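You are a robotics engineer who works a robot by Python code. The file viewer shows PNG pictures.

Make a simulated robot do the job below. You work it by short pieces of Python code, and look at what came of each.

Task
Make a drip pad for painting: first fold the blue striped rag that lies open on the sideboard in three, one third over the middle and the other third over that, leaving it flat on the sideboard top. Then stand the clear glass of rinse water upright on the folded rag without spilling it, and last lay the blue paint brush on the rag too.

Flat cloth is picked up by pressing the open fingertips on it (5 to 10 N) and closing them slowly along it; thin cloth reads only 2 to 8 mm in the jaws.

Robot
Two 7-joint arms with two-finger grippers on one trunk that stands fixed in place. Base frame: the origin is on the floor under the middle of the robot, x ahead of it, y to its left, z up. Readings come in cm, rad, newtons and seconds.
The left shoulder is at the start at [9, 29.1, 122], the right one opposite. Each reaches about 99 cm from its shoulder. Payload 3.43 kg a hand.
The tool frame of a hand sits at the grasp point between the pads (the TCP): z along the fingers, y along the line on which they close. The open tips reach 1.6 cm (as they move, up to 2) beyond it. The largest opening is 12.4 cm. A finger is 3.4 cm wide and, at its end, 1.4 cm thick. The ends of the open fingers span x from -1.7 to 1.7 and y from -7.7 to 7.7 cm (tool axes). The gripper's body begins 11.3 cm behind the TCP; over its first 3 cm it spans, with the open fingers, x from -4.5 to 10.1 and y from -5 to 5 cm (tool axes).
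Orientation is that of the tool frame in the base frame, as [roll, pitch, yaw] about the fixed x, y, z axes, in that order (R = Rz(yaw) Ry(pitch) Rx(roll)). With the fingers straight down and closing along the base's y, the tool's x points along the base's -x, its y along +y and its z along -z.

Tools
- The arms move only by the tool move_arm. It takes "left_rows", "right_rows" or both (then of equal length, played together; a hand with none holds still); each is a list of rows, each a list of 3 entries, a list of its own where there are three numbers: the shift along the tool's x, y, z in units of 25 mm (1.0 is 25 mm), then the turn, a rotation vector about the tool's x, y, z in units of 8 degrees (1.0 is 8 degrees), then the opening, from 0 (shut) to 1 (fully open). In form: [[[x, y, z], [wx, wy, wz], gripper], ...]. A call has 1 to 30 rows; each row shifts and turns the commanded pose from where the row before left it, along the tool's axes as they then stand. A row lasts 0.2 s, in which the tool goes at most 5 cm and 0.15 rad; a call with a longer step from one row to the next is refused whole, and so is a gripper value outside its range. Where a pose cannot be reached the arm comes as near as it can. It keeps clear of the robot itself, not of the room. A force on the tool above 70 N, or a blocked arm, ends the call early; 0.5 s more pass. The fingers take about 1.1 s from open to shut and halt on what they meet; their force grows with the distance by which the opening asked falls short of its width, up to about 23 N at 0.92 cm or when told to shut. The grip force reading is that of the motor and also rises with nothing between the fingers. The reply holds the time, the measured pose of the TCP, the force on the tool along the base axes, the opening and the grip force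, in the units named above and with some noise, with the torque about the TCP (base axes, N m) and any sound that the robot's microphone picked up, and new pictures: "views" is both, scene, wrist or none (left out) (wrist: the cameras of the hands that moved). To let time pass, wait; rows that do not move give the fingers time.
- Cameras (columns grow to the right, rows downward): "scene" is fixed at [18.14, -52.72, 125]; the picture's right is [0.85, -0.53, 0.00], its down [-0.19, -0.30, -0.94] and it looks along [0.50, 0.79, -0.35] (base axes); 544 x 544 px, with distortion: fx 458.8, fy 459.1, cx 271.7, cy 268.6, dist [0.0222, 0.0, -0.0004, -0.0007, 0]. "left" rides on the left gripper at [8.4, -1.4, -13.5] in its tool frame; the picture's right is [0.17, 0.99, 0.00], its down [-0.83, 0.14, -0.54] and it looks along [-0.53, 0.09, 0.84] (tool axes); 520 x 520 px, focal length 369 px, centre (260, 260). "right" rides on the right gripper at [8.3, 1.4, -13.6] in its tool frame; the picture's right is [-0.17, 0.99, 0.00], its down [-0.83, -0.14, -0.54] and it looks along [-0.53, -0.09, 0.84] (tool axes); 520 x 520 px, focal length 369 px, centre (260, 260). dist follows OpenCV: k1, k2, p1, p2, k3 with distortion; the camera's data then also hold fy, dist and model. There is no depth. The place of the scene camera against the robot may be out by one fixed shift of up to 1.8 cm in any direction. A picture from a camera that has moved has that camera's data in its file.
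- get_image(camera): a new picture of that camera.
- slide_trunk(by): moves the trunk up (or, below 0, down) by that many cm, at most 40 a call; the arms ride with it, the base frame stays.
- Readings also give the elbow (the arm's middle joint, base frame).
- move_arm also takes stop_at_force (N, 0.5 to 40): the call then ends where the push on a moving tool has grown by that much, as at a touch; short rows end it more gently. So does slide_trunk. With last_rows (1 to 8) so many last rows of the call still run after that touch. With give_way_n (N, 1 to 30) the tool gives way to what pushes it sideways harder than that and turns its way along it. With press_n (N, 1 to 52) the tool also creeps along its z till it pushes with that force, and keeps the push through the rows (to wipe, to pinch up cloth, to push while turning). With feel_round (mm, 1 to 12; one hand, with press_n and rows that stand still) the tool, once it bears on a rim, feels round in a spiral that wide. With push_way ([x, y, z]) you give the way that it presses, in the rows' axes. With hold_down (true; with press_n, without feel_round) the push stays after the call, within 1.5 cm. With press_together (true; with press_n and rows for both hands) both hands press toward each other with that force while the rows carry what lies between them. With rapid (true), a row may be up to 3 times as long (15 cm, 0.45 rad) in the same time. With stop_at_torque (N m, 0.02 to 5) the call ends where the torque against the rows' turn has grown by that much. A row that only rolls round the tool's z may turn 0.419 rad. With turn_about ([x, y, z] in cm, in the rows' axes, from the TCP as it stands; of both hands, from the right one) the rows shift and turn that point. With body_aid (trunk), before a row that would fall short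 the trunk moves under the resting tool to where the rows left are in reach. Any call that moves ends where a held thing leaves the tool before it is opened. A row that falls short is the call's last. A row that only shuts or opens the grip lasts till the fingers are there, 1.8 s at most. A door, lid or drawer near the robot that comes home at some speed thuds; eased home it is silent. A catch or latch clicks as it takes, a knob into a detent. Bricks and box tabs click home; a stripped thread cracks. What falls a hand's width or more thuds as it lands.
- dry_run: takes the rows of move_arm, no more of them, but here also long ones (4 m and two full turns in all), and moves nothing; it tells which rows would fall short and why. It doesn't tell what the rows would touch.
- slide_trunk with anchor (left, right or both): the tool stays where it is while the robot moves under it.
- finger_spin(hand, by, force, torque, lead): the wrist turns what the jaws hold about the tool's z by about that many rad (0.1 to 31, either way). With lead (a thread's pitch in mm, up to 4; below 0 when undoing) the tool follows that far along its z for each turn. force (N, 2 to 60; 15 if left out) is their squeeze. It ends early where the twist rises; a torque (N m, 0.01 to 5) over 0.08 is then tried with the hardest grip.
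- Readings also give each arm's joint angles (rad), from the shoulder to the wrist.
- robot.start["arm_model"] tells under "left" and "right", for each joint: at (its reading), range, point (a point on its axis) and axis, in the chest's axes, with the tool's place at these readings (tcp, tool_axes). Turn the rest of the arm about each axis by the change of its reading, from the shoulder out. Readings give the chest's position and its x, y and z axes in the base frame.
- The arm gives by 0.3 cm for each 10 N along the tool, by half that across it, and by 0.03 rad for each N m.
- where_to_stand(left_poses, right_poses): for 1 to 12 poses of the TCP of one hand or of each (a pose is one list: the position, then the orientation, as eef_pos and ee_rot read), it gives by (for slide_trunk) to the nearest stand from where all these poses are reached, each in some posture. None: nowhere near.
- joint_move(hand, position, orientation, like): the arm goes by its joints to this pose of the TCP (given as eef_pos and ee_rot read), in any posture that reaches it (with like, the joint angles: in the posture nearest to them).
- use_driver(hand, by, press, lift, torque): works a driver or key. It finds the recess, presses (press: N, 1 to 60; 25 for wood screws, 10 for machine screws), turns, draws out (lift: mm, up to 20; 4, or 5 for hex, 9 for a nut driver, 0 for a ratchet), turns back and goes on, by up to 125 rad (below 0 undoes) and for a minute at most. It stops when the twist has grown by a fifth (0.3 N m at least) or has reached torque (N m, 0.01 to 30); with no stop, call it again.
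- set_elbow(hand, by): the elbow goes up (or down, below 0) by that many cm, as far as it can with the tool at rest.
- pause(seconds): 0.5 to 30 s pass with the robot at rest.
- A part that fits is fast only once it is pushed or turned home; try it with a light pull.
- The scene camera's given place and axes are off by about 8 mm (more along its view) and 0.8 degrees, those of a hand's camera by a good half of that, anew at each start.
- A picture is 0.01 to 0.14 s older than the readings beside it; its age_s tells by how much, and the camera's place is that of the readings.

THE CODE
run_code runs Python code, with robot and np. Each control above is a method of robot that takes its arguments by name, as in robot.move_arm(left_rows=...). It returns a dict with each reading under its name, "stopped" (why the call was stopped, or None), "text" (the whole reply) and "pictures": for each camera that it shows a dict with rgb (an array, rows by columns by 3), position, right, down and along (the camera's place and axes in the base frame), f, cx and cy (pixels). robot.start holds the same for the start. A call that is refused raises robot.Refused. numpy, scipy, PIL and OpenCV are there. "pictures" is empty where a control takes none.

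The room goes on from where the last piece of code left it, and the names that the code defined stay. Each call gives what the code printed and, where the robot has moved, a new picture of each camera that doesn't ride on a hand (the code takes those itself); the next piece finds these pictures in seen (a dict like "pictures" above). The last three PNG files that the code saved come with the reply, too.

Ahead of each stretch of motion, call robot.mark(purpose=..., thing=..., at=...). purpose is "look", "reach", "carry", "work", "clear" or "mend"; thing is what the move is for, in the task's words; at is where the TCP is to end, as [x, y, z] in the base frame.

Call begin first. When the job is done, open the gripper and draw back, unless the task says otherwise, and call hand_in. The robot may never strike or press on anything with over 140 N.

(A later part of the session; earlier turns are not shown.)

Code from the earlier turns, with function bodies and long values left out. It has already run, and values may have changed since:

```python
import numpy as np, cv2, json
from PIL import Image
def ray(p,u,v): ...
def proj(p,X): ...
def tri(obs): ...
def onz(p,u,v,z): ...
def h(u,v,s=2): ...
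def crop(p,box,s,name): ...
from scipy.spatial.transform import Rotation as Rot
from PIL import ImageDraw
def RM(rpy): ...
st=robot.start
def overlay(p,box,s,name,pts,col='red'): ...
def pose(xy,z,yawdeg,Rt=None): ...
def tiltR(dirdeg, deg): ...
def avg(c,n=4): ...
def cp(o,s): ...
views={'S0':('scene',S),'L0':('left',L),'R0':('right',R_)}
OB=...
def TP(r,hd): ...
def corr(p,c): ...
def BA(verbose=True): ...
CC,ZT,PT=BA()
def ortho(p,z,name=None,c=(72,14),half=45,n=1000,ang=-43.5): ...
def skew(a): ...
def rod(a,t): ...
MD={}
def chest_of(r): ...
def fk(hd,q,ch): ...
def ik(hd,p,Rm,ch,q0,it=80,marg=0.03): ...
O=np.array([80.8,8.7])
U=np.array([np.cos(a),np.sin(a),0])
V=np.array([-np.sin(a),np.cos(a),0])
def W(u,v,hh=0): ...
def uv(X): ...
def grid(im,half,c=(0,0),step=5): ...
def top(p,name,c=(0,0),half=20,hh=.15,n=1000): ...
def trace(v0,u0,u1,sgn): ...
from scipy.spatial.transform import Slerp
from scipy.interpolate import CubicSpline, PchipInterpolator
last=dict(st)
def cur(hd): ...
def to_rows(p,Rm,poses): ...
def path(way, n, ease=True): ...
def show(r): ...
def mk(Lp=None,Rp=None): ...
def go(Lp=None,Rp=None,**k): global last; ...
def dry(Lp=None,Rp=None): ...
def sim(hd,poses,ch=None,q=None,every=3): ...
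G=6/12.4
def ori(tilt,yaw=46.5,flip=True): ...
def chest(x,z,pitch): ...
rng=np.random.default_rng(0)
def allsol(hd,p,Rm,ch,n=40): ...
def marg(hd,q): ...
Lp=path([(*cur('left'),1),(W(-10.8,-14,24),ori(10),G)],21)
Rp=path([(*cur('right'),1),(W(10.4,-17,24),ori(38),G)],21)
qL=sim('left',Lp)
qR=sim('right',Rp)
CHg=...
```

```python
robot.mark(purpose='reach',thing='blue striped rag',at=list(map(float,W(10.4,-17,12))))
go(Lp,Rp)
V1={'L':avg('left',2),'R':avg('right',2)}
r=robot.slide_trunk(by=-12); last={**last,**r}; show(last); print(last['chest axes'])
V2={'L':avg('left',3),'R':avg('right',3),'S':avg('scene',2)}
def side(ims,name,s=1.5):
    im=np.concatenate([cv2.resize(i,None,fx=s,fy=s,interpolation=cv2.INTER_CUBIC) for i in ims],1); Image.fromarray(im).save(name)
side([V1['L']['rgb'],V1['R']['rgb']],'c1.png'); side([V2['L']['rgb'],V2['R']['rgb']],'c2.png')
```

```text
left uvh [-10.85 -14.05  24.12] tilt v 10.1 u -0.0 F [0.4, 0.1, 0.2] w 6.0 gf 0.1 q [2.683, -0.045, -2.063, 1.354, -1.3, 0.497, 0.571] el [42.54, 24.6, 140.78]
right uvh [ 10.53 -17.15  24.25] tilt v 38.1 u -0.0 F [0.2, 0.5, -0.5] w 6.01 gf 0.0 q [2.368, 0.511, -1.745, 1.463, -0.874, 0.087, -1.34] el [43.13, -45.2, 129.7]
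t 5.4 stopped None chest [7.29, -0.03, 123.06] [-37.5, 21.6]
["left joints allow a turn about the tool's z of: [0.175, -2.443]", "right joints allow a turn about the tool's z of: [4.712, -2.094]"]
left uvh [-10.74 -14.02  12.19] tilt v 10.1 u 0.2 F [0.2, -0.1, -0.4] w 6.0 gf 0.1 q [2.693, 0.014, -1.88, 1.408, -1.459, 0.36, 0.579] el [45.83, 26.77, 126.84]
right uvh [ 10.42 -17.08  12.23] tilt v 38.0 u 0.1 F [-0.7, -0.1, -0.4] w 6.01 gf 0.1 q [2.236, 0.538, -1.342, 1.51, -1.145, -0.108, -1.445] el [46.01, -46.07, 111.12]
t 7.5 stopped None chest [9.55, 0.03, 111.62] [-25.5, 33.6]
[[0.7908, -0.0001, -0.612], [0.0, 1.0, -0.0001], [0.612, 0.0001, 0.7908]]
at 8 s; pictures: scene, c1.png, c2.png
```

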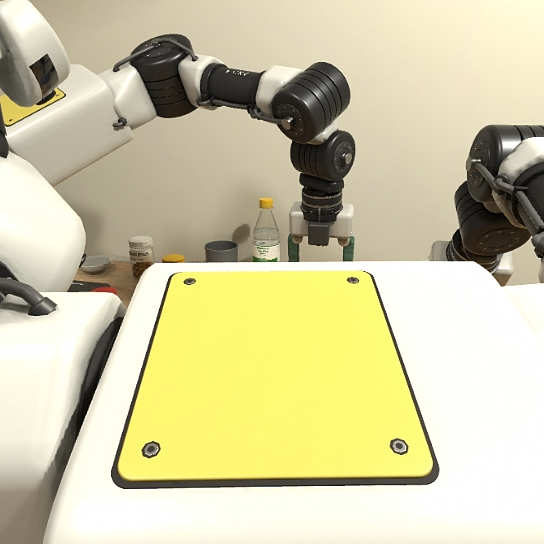

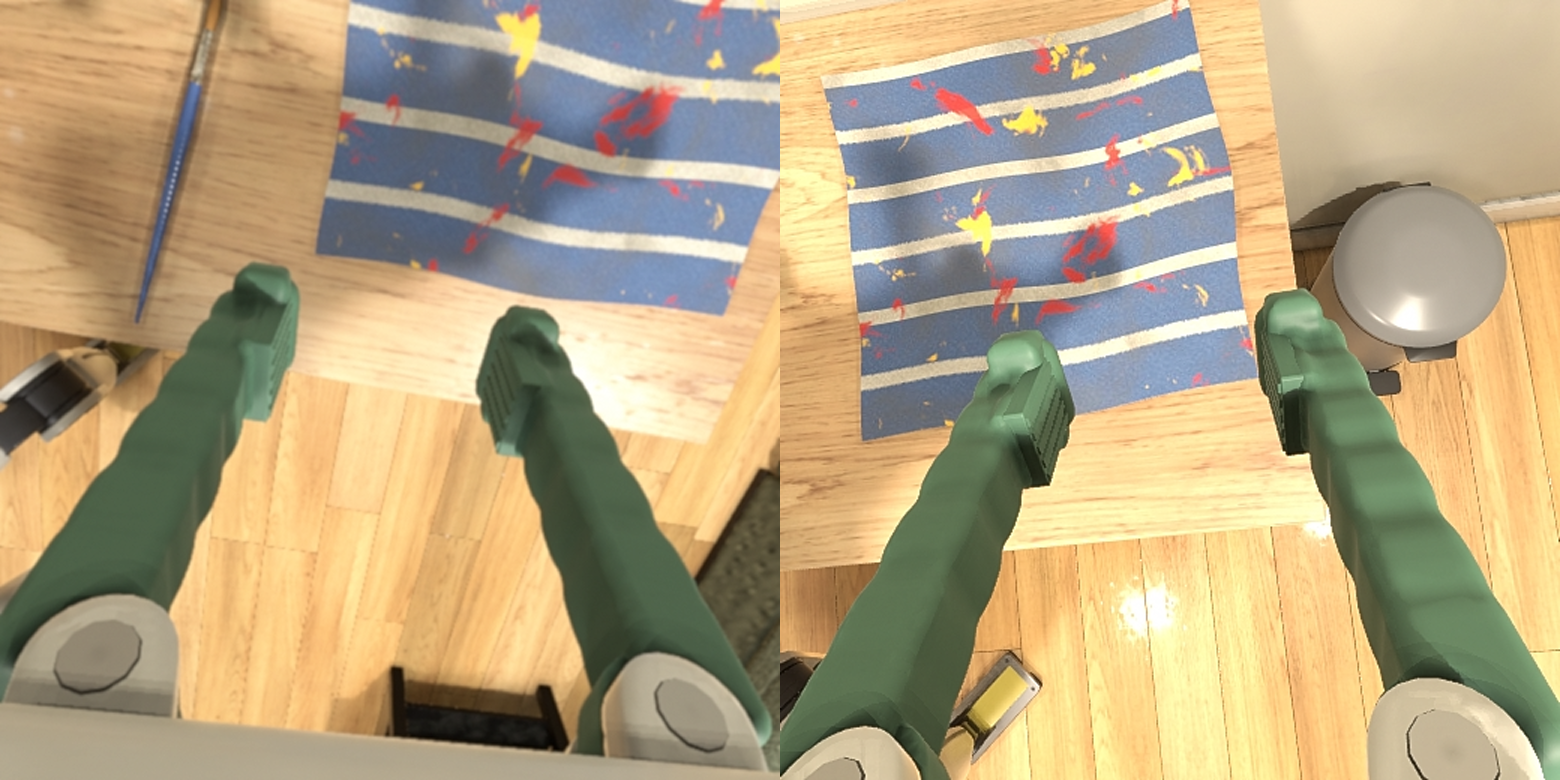

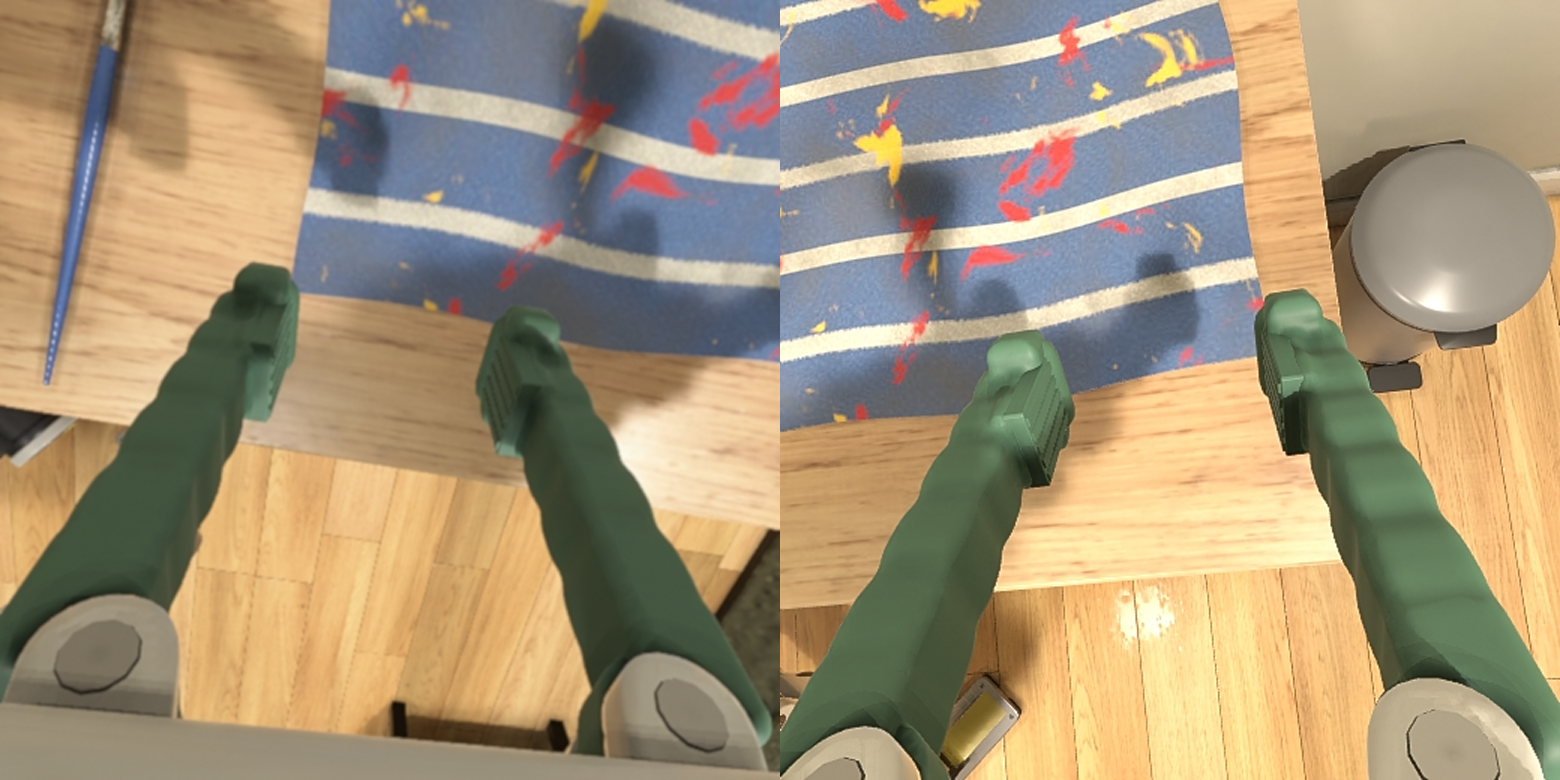

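```python
l15=cp((0,0),1.5); r15=lambda u,v:l15(u-780,v)
views.update({'L1':('left',V1['L']),'R1':('right',V1['R']),'L2':('left',V2['L']),'R2':('right',V2['R'])})
new={'L1':(l15,dict(A=(316,253),D=(724,316),y1=(415,264),r1=(432,265),hend=(138,323),ferr=(195,82),y2=(524,166),y4=(715,60),s1l=(326,188),s1r=(745,254),tFR=(707,443),mA=(338,238))),
'R1':(r15,dict(A=(862,440),B=(821,75),y3=(851,182),r3=(916,84),r4=(1113,153),y4=(1134,189),s1l=(860,382),s2r=(1236,250),y2=(1015,316),mA=(878,420))),
'L2':(l15,dict(y1=(431,305),r1=(455,307),hend=(46,385),ferr=(108,46),y2=(588,169),s1l=(306,200),mA=(325,270))),
'R2':(r15,dict(y1=(840,418),r1=(862,412),y2=(933,264),y4=(1100,91),r4=(1070,42),s1r=(1256,267),s2r=(1242,172)))}
for v,(f,dd) in new.items():
    for n,p_ in dd.items(): OB[n][1][v]=f(*p_)
CC,ZT2,PT=BA()
for k in('A','B','C','D','hend','ferr','btip','tFR','tBR','cap','cuprim'): print(k,uv(PT[k]))
i1=grid(ortho(corr(V2['L'],CC['left']),ZT2+.15,None,c=O,half=30,n=780),30); i2=grid(ortho(corr(V1['R'],CC['right']),ZT2+.15,None,c=O,half=30,n=780),30)
side([np.array(i1),np.array(i2)],'c1.png',1)
crop(V2['R'],(100,170,380,350),4,'c2.png')
```

```text
cost 55.25019405902318 246 zt 79.83391649160373 0.11964025555550967 f [1.89 7.24 1.  ]
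scene [-0.7   1.16 -0.37] [-0.29 -0.39 -0.7 ]
left [ 0.13  0.61 -0.44] [-0.07 -0.11 -0.48]
right [ 0.28 -0.35 -0.23] [-0.3  -0.   -0.69]
A [-15.21 -15.32   0.06]
B [-16.53  14.93   0.15]
C [13.86 15.99  0.09]
D [ 15.11 -14.6    0.21]
hend [-27.32 -22.46   0.19]
ferr [-23.7   -6.26   0.61]
btip [-22.42  -0.37   0.57]
tFR [ 18.21 -25.01  -0.06]
tBR [19.24 19.91 -0.03]
cap [-26.74  13.99  21.06]
cuprim [-37.91  12.95   9.45]
at 8 s; pictures: c1.png, c2.png
```

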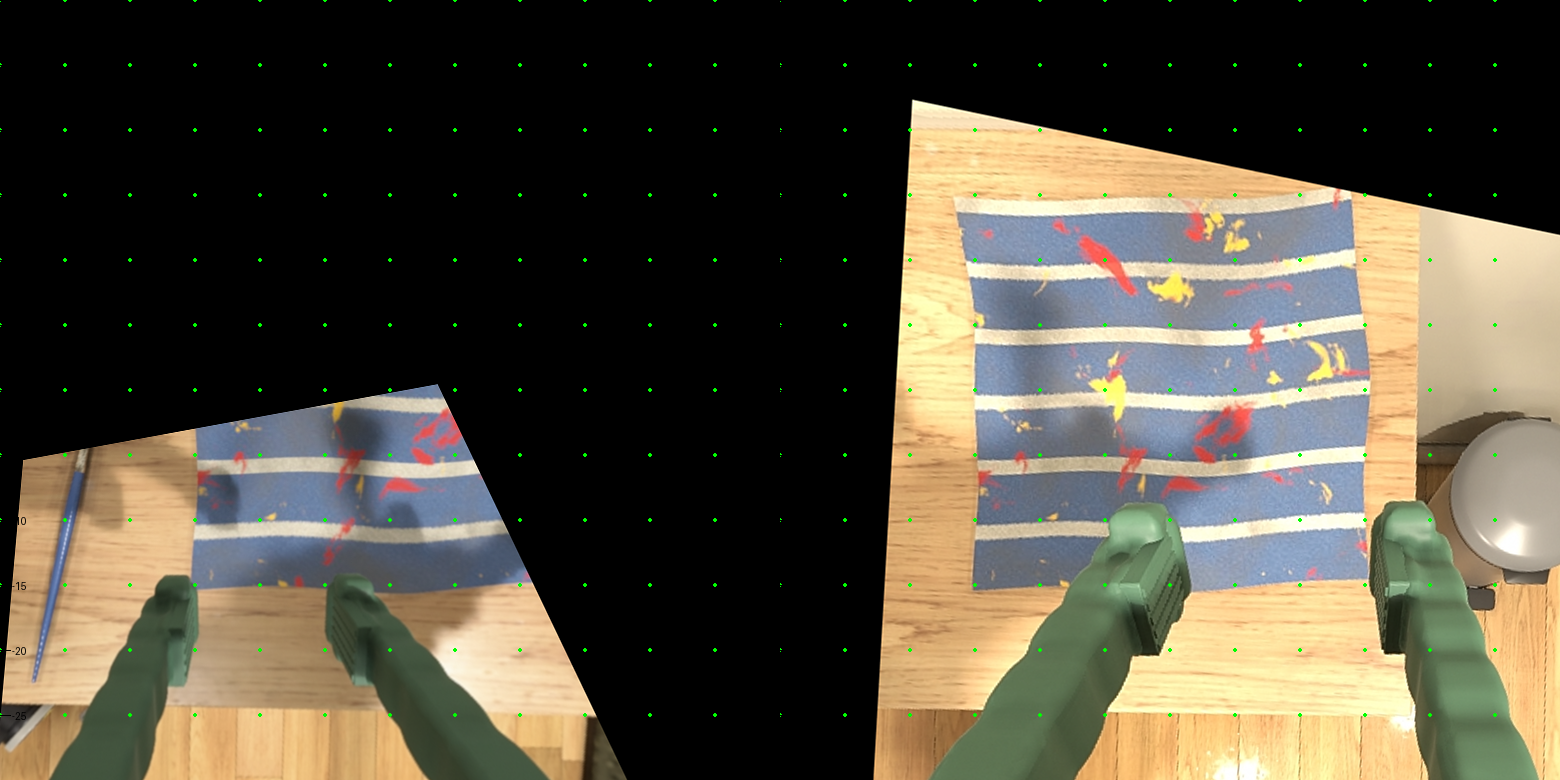

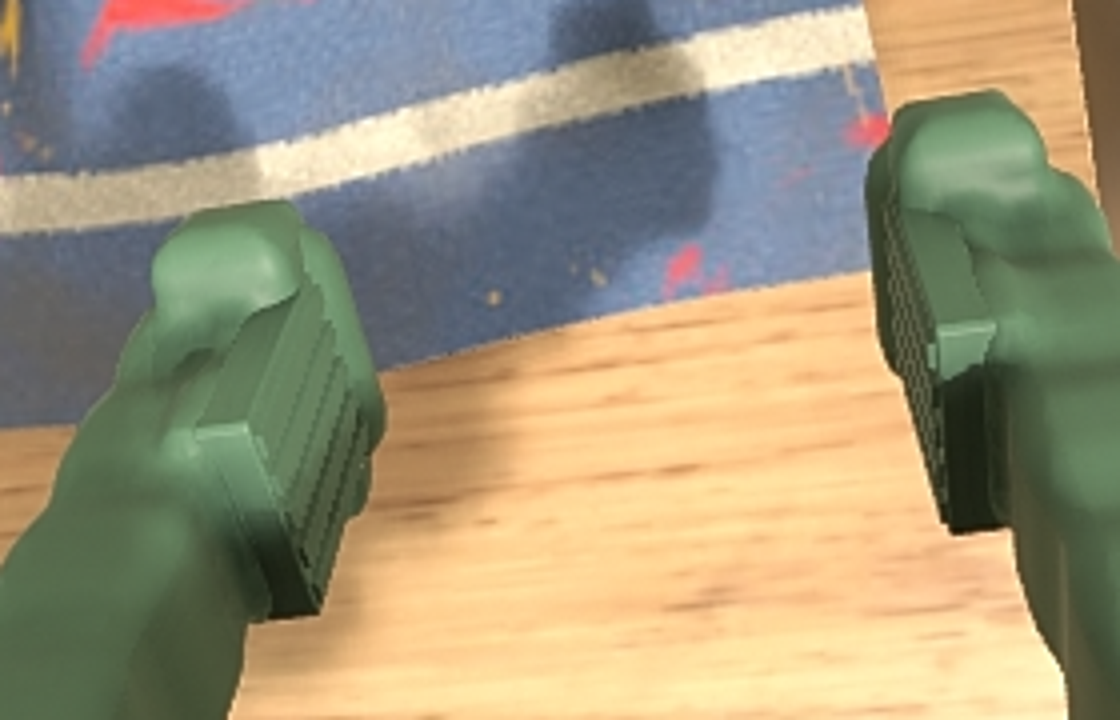

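```python
G=5/12.4
Lp=path([(*cur('left'),6/12.4),(W(-11.3,-14.6,2.75),ori(0),G)],7)
Rp=path([(*cur('right'),6/12.4),(W(11.25,-14.1,3.05),ori(42),G)],7)
dry(Lp,Rp)
robot.mark(purpose='reach',thing='blue striped rag',at=list(map(float,W(11.25,-13.8,2.5))))
go(Lp,Rp)
def look(name='c1.png',n=2,s=1.5):
    global VL,VR
    VL,VR=corr(avg('left',n),CC['left']),corr(avg('right',n),CC['right']); side([VL['rgb'],VR['rgb']],name,s)
look()
```

```text
every row is in reach
left uvh [-11.3  -14.52   2.73] tilt v 0.0 u -0.3 F [-0.1, -0.3, 0.0] w 4.95 gf 0.3 q [2.573, 0.07, -2.021, 1.445, -1.194, 0.396, 0.609] el [47.96, 28.93, 122.73]
right uvh [ 11.17 -13.91   2.97] tilt v 41.9 u -0.2 F [-0.3, 0.1, 0.5] w 4.99 gf 0.0 q [2.054, 0.515, -1.393, 1.424, -0.899, -0.176, -1.614] el [45.73, -45.12, 105.38]
t 9.8 stopped None chest [9.52, 0.07, 112.02] [-25.5, 33.6]
["left joints allow a turn about the tool's z of: [1.92, -2.443]", "right joints allow a turn about the tool's z of: [5.061, -1.92]"]
at 10 s; pictures: scene, c1.png
```

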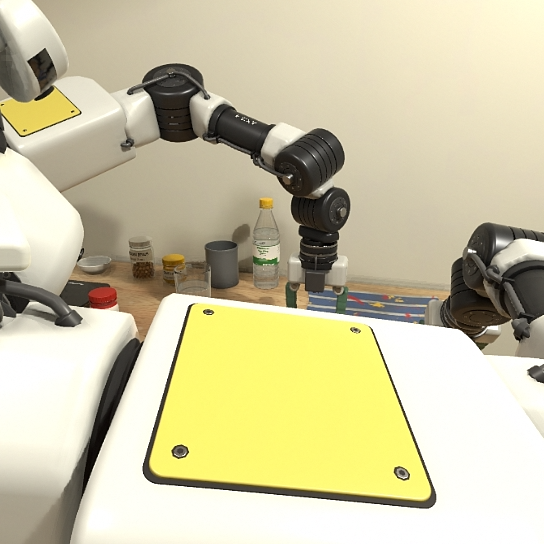

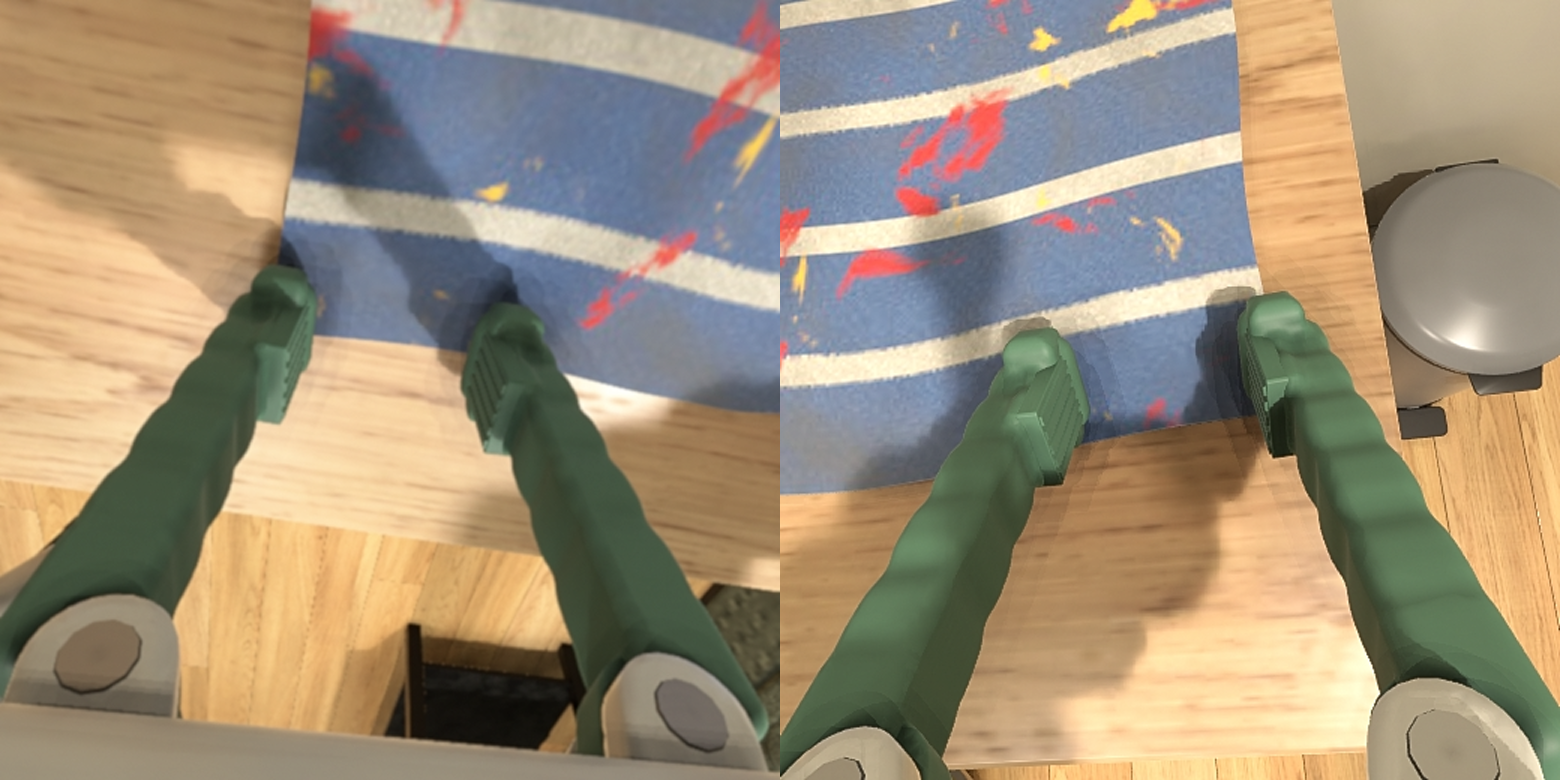

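```python
def draw(p,box,s,sets):
    im=Image.fromarray(p['rgb']).crop(box); im=im.resize((im.width*s,im.height*s),Image.BICUBIC); d=ImageDraw.Draw(im)
    for pts,col in sets:
        for X in pts:
            u,v=proj(p,X); u=(u+.5-box[0])*s; v=(v+.5-box[1])*s; d.ellipse((u-3,v-3,u+3,v+3),fill=col)
    return np.array(im)
ims=[]
for hd,p in(('left',VL),('right',VR)):
    t,Rm=cur(hd)
    f=[t+Rm@np.array([1.7,y,1.5]) for y in(-3.9,-2.5,2.5,3.9)]
    e=[W(uu,vv,.15) for uu in(-15,-14,14,15) for vv in np.arange(-15,-7,1.)]
    ims.append(draw(p,(140,130,400,320),3,[(f,'red'),(e,'lime')]))
side(ims,'c1.png',1)
```

```text
at 10 s; pictures: c1.png
```

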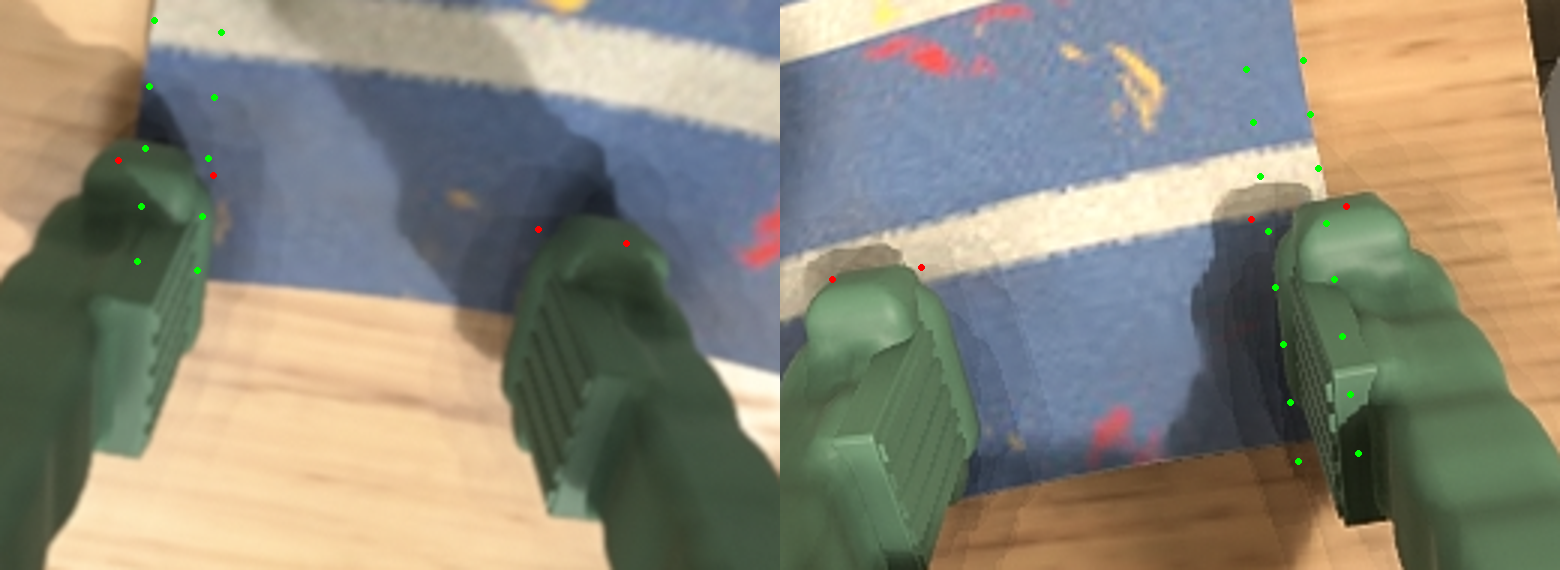

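```python
robot.mark(purpose='reach',thing='blue striped rag',at=list(map(float,W(10.65,-13.6,2.4))))
Lp=[(W(-10.75,-14.6,2.6),ori(0),G)]*6
Rp=[(W(10.65,-14.1,2.9),ori(42),G)]*6
r=go(Lp,Rp,press_n=7)
look()
```

```text
left uvh [-10.78 -14.63   2.31] tilt v 0.3 u 0.2 F [1.0, 0.6, 6.0] w 4.95 gf 0.0 q [2.562, 0.056, -2.025, 1.422, -1.19, 0.391, 0.604] el [47.97, 28.36, 122.26]
right uvh [ 10.7  -13.73   2.67] tilt v 42.1 u 0.3 F [-2.1, -0.6, 6.8] w 4.99 gf 0.1 q [2.047, 0.506, -1.395, 1.433, -0.892, -0.201, -1.6] el [45.96, -44.9, 105.16]
t 11.2 stopped None chest [9.41, -0.05, 111.99] [-25.5, 33.6]
["left joints allow a turn about the tool's z of: [1.92, -2.443]", "right joints allow a turn about the tool's z of: [5.061, -1.92]"]
at 11 s; pictures: scene, c1.png
```

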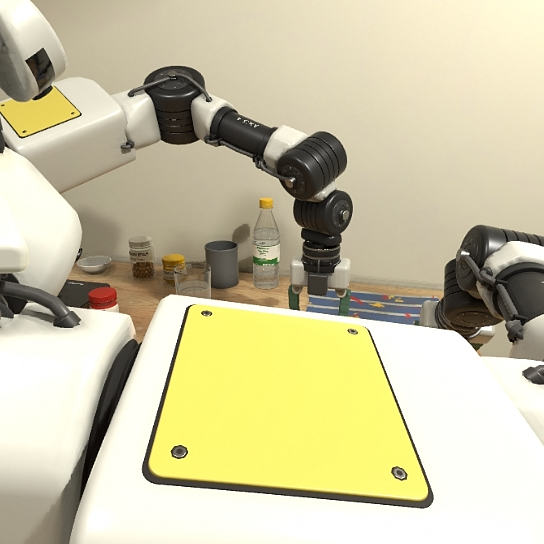

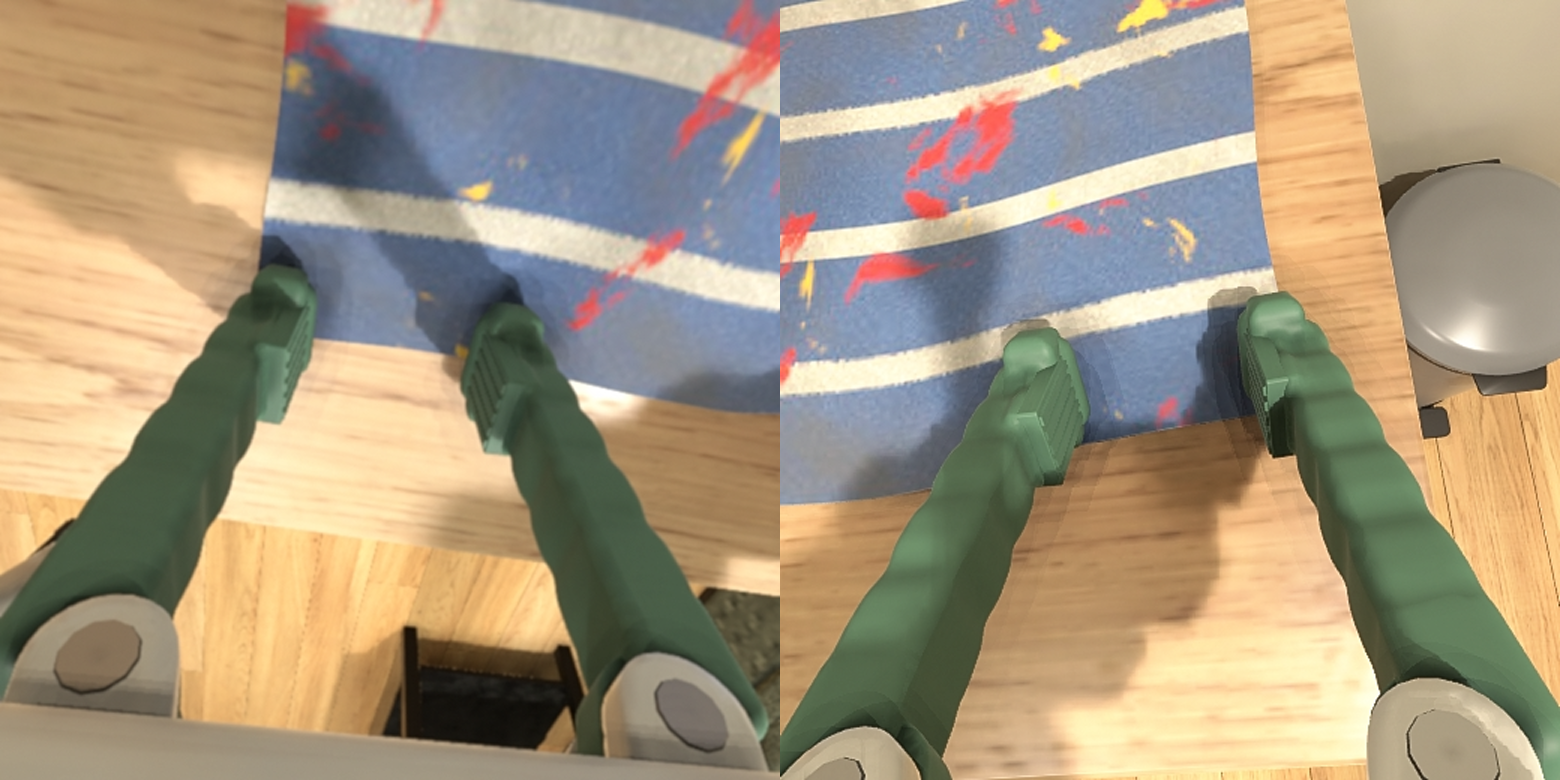

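```python
def pinch(n=12,inw=2.2,g0=None,force=7,hands=('left','right'),still=3):
    out={}
    for hd,sg in(('left',1),('right',-1)):
        if hd not in hands: out[hd]=None; continue
        p,Rm=cur(hd); g=g0 or last[hd+'_gripper_width']/12.4
        out[hd]=[(p+sg*U*inw*min(1,i/(n-1)),Rm,g*(1-i/n)) for i in range(1,n+1)]+[(p+sg*U*inw,Rm,0)]*still
    return go(out['left'],out['right'],press_n=force)
robot.mark(purpose='work',thing='blue striped rag',at=list(map(float,W(8.5,-13.7,2.7))))
r=pinch()
look()
```

```text
left uvh [ -8.6  -14.7    1.92] tilt v 0.1 u 0.4 F [1.3, 1.4, 6.9] w 0.28 gf 2.0 q [2.543, 0.002, -2.039, 1.318, -1.189, 0.415, 0.562] el [48.36, 26.4, 121.24]
right uvh [  8.44 -13.33   2.38] tilt v 42.4 u 0.4 F [0.5, -2.4, 7.2] w 0.39 gf 4.4 q [2.035, 0.494, -1.393, 1.48, -0.888, -0.248, -1.569] el [45.81, -44.56, 104.52]
t 19.2 stopped None chest [9.38, -0.04, 111.99] [-25.5, 33.6]
["left joints allow a turn about the tool's z of: [1.047, -2.443]", "right joints allow a turn about the tool's z of: [5.061, -2.094]"]
at 19 s; pictures: scene, c1.png
```

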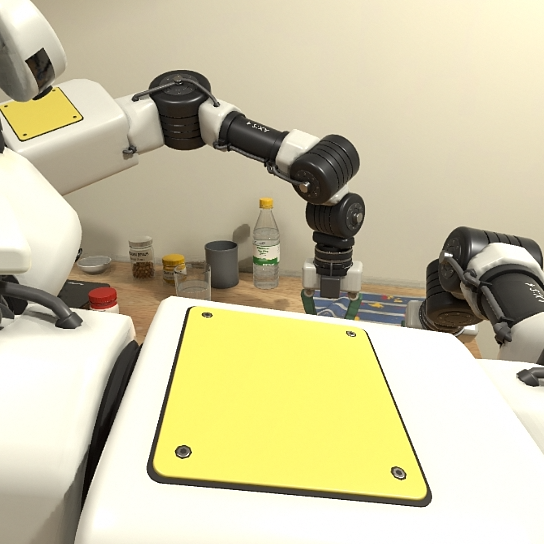

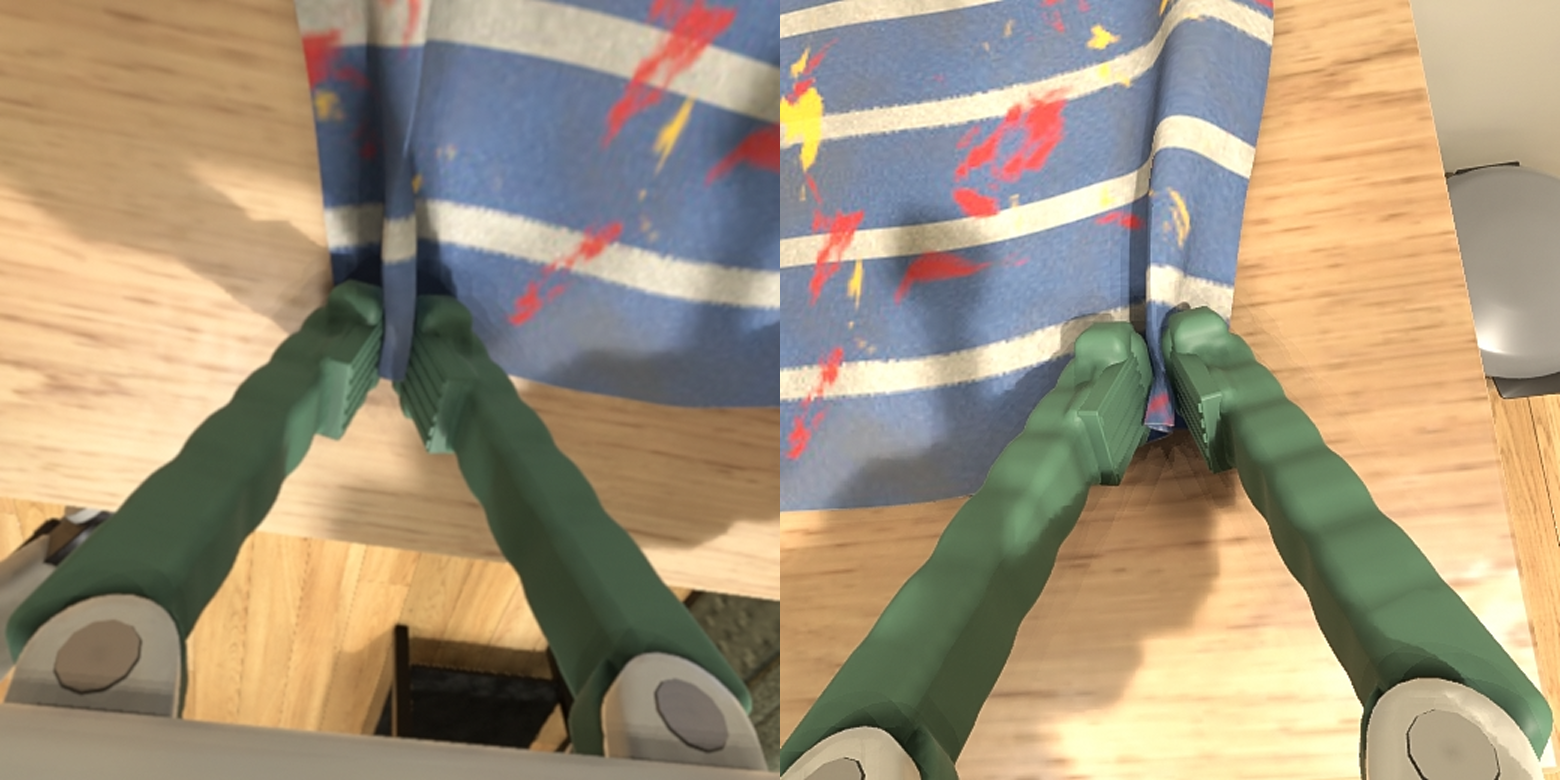

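```python
robot.mark(purpose='work',thing='blue striped rag',at=list(map(float,W(8.45,-16,5.6))))
Lp=path([(*cur('left'),0),(W(-8.6,-15.1,3.6),ori(0),0),(W(-8.6,-17.3,5.2),ori(0),0)],5)
Rp=path([(*cur('right'),0),(W(8.45,-13.8,4.0),ori(42),0),(W(8.45,-16,5.6),ori(42),0)],5)
r=go(Lp,Rp)
look()
```

```text
left uvh [ -8.61 -17.24   4.85] tilt v -0.0 u 0.0 F [0.1, 0.1, -0.1] w 0.28 gf 2.2 q [2.588, -0.017, -1.984, 1.356, -1.237, 0.442, 0.609] el [47.53, 25.48, 123.16]
right uvh [  8.62 -15.89   5.28] tilt v 41.9 u 0.0 F [0.1, 0.0, -0.1] w 0.26 gf 22.9 q [2.072, 0.557, -1.361, 1.574, -0.963, -0.23, -1.51] el [45.18, -46.78, 106.11]
t 20.7 stopped None chest [9.56, 0.05, 112.01] [-25.5, 33.6]
["left joints allow a turn about the tool's z of: [0.873, -2.443]", "right joints allow a turn about the tool's z of: [4.712, -1.92]"]
at 22 s; pictures: scene, c1.png
```

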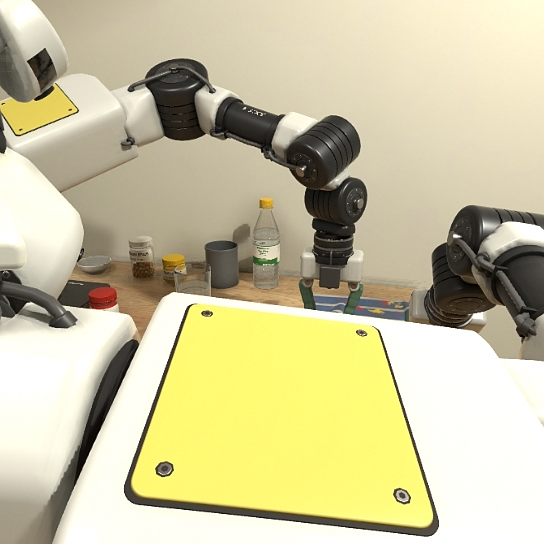

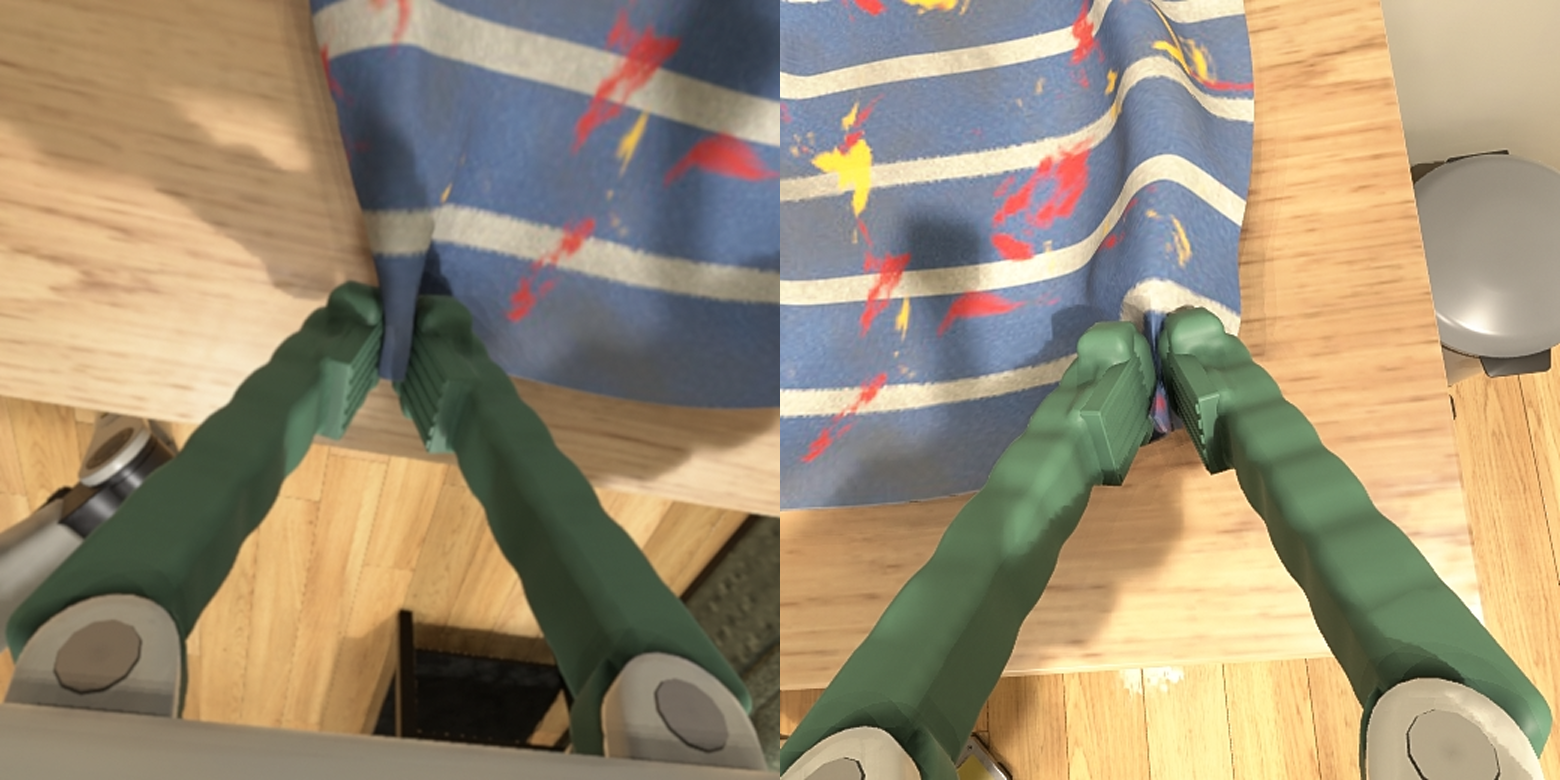

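```python
Lp=path([(*cur('left'),0),(W(-8.7,-30.3,6.8),ori(0),0)],12)
Rp=path([(*cur('right'),0),(W(8.55,-29.0,7.2),ori(42),0)],12)
dry(Lp,Rp)
robot.mark(purpose='work',thing='blue striped rag',at=list(map(float,W(8.55,-29,7.2))))
r=go(Lp,Rp)
look()
def tops(name='c2.png',c=(0,-12),half=22,hh=.15):
    side([np.array(grid(ortho(p,ZT+hh,None,c=W(*c)[:2],half=half,n=780),half,c)) for p in(VL,VR)],name,1)
tops()
```

```text
every row is in reach
left uvh [ -8.59 -30.28   6.91] tilt v 0.0 u -0.1 F [-0.2, 0.0, -0.2] w 0.28 gf 2.1 q [2.564, -0.159, -1.74, 1.433, -1.398, 0.356, 0.833] el [46.88, 19.65, 122.15]
right uvh [  8.48 -29.27   7.14] tilt v 41.7 u -0.2 F [0.2, 0.6, 0.1] w 0.26 gf 22.9 q [2.053, 0.89, -1.286, 1.974, -1.031, -0.201, -1.401] el [37.71, -57.25, 106.67]
t 28.3 stopped None chest [9.68, -0.03, 111.49] [-25.5, 33.6]
["left joints allow a turn about the tool's z of: [0.0, -2.094]", "right joints allow a turn about the tool's z of: [4.538, -1.571]"]
at 29 s; pictures: scene, c1.png, c2.png
```

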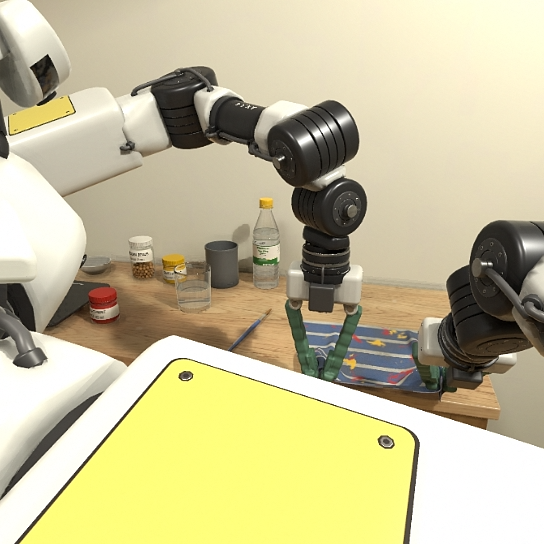

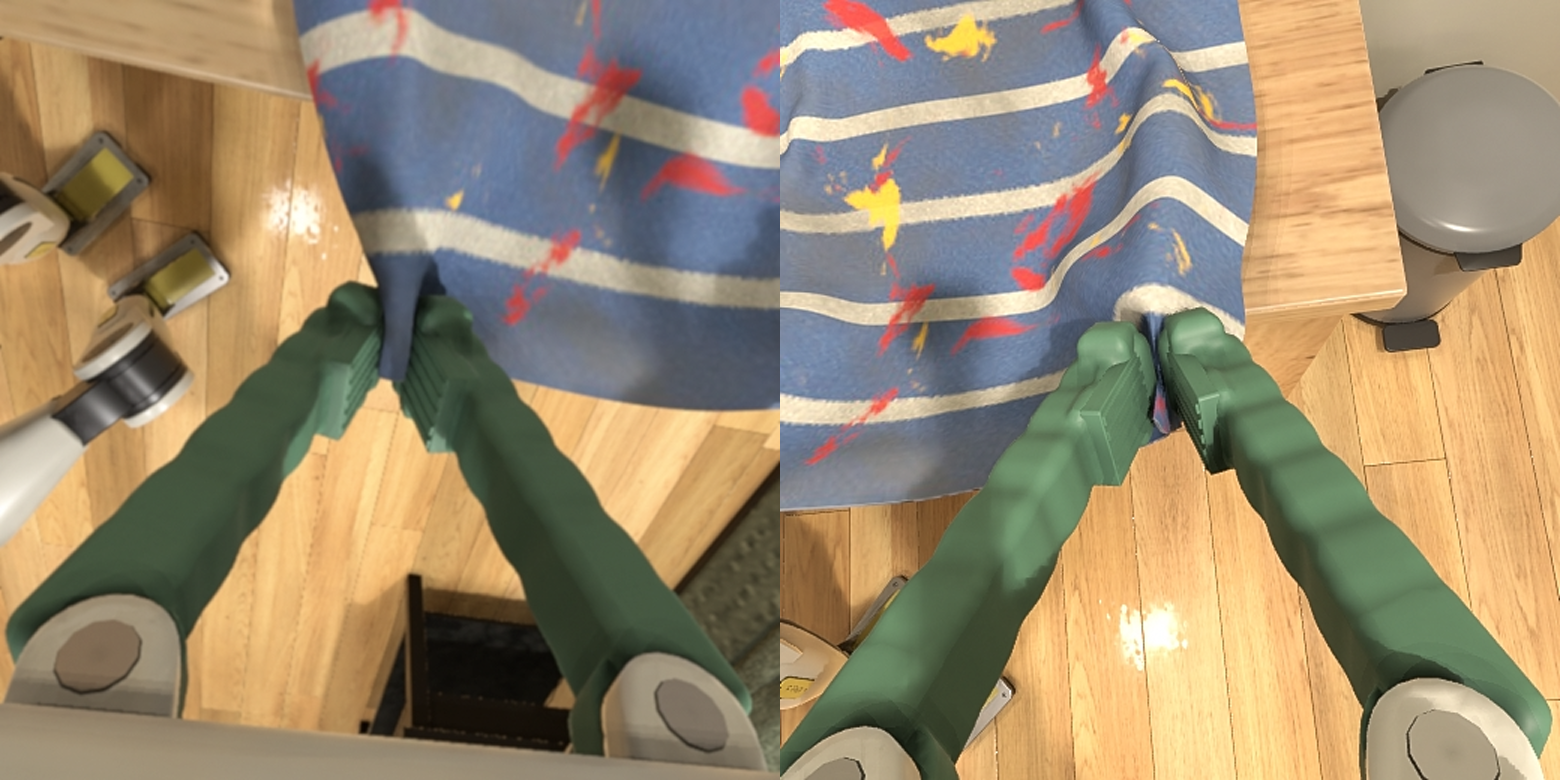

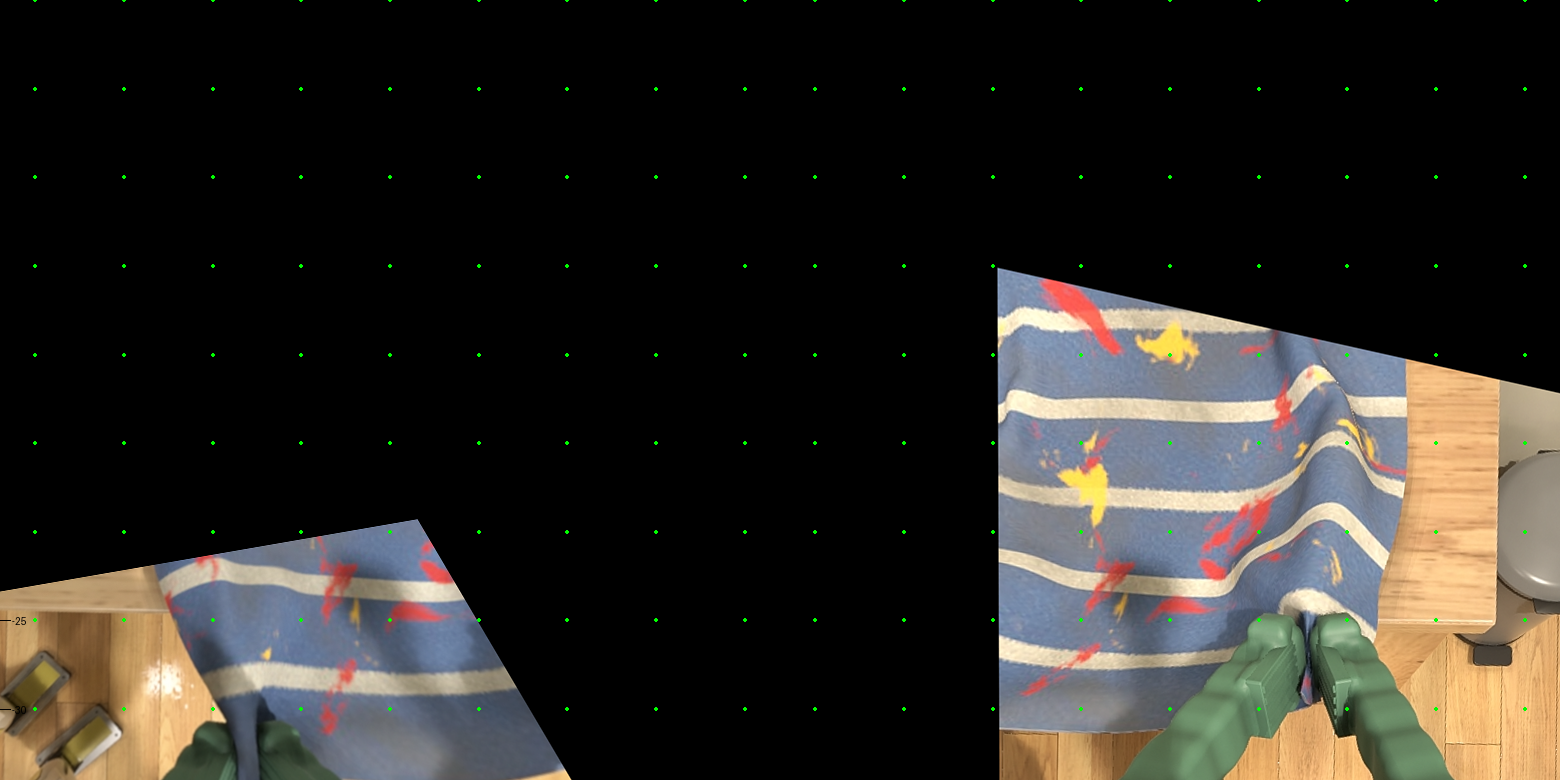

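```python
VS=corr(avg('scene',3),CC['scene'])
crop(VS,(270,290,510,430),5,'c1.png'); top(VS,'c2.png',c=(0,-10),half=22,n=880);
```

```text
at 33 s; pictures: c1.png, c2.png
```

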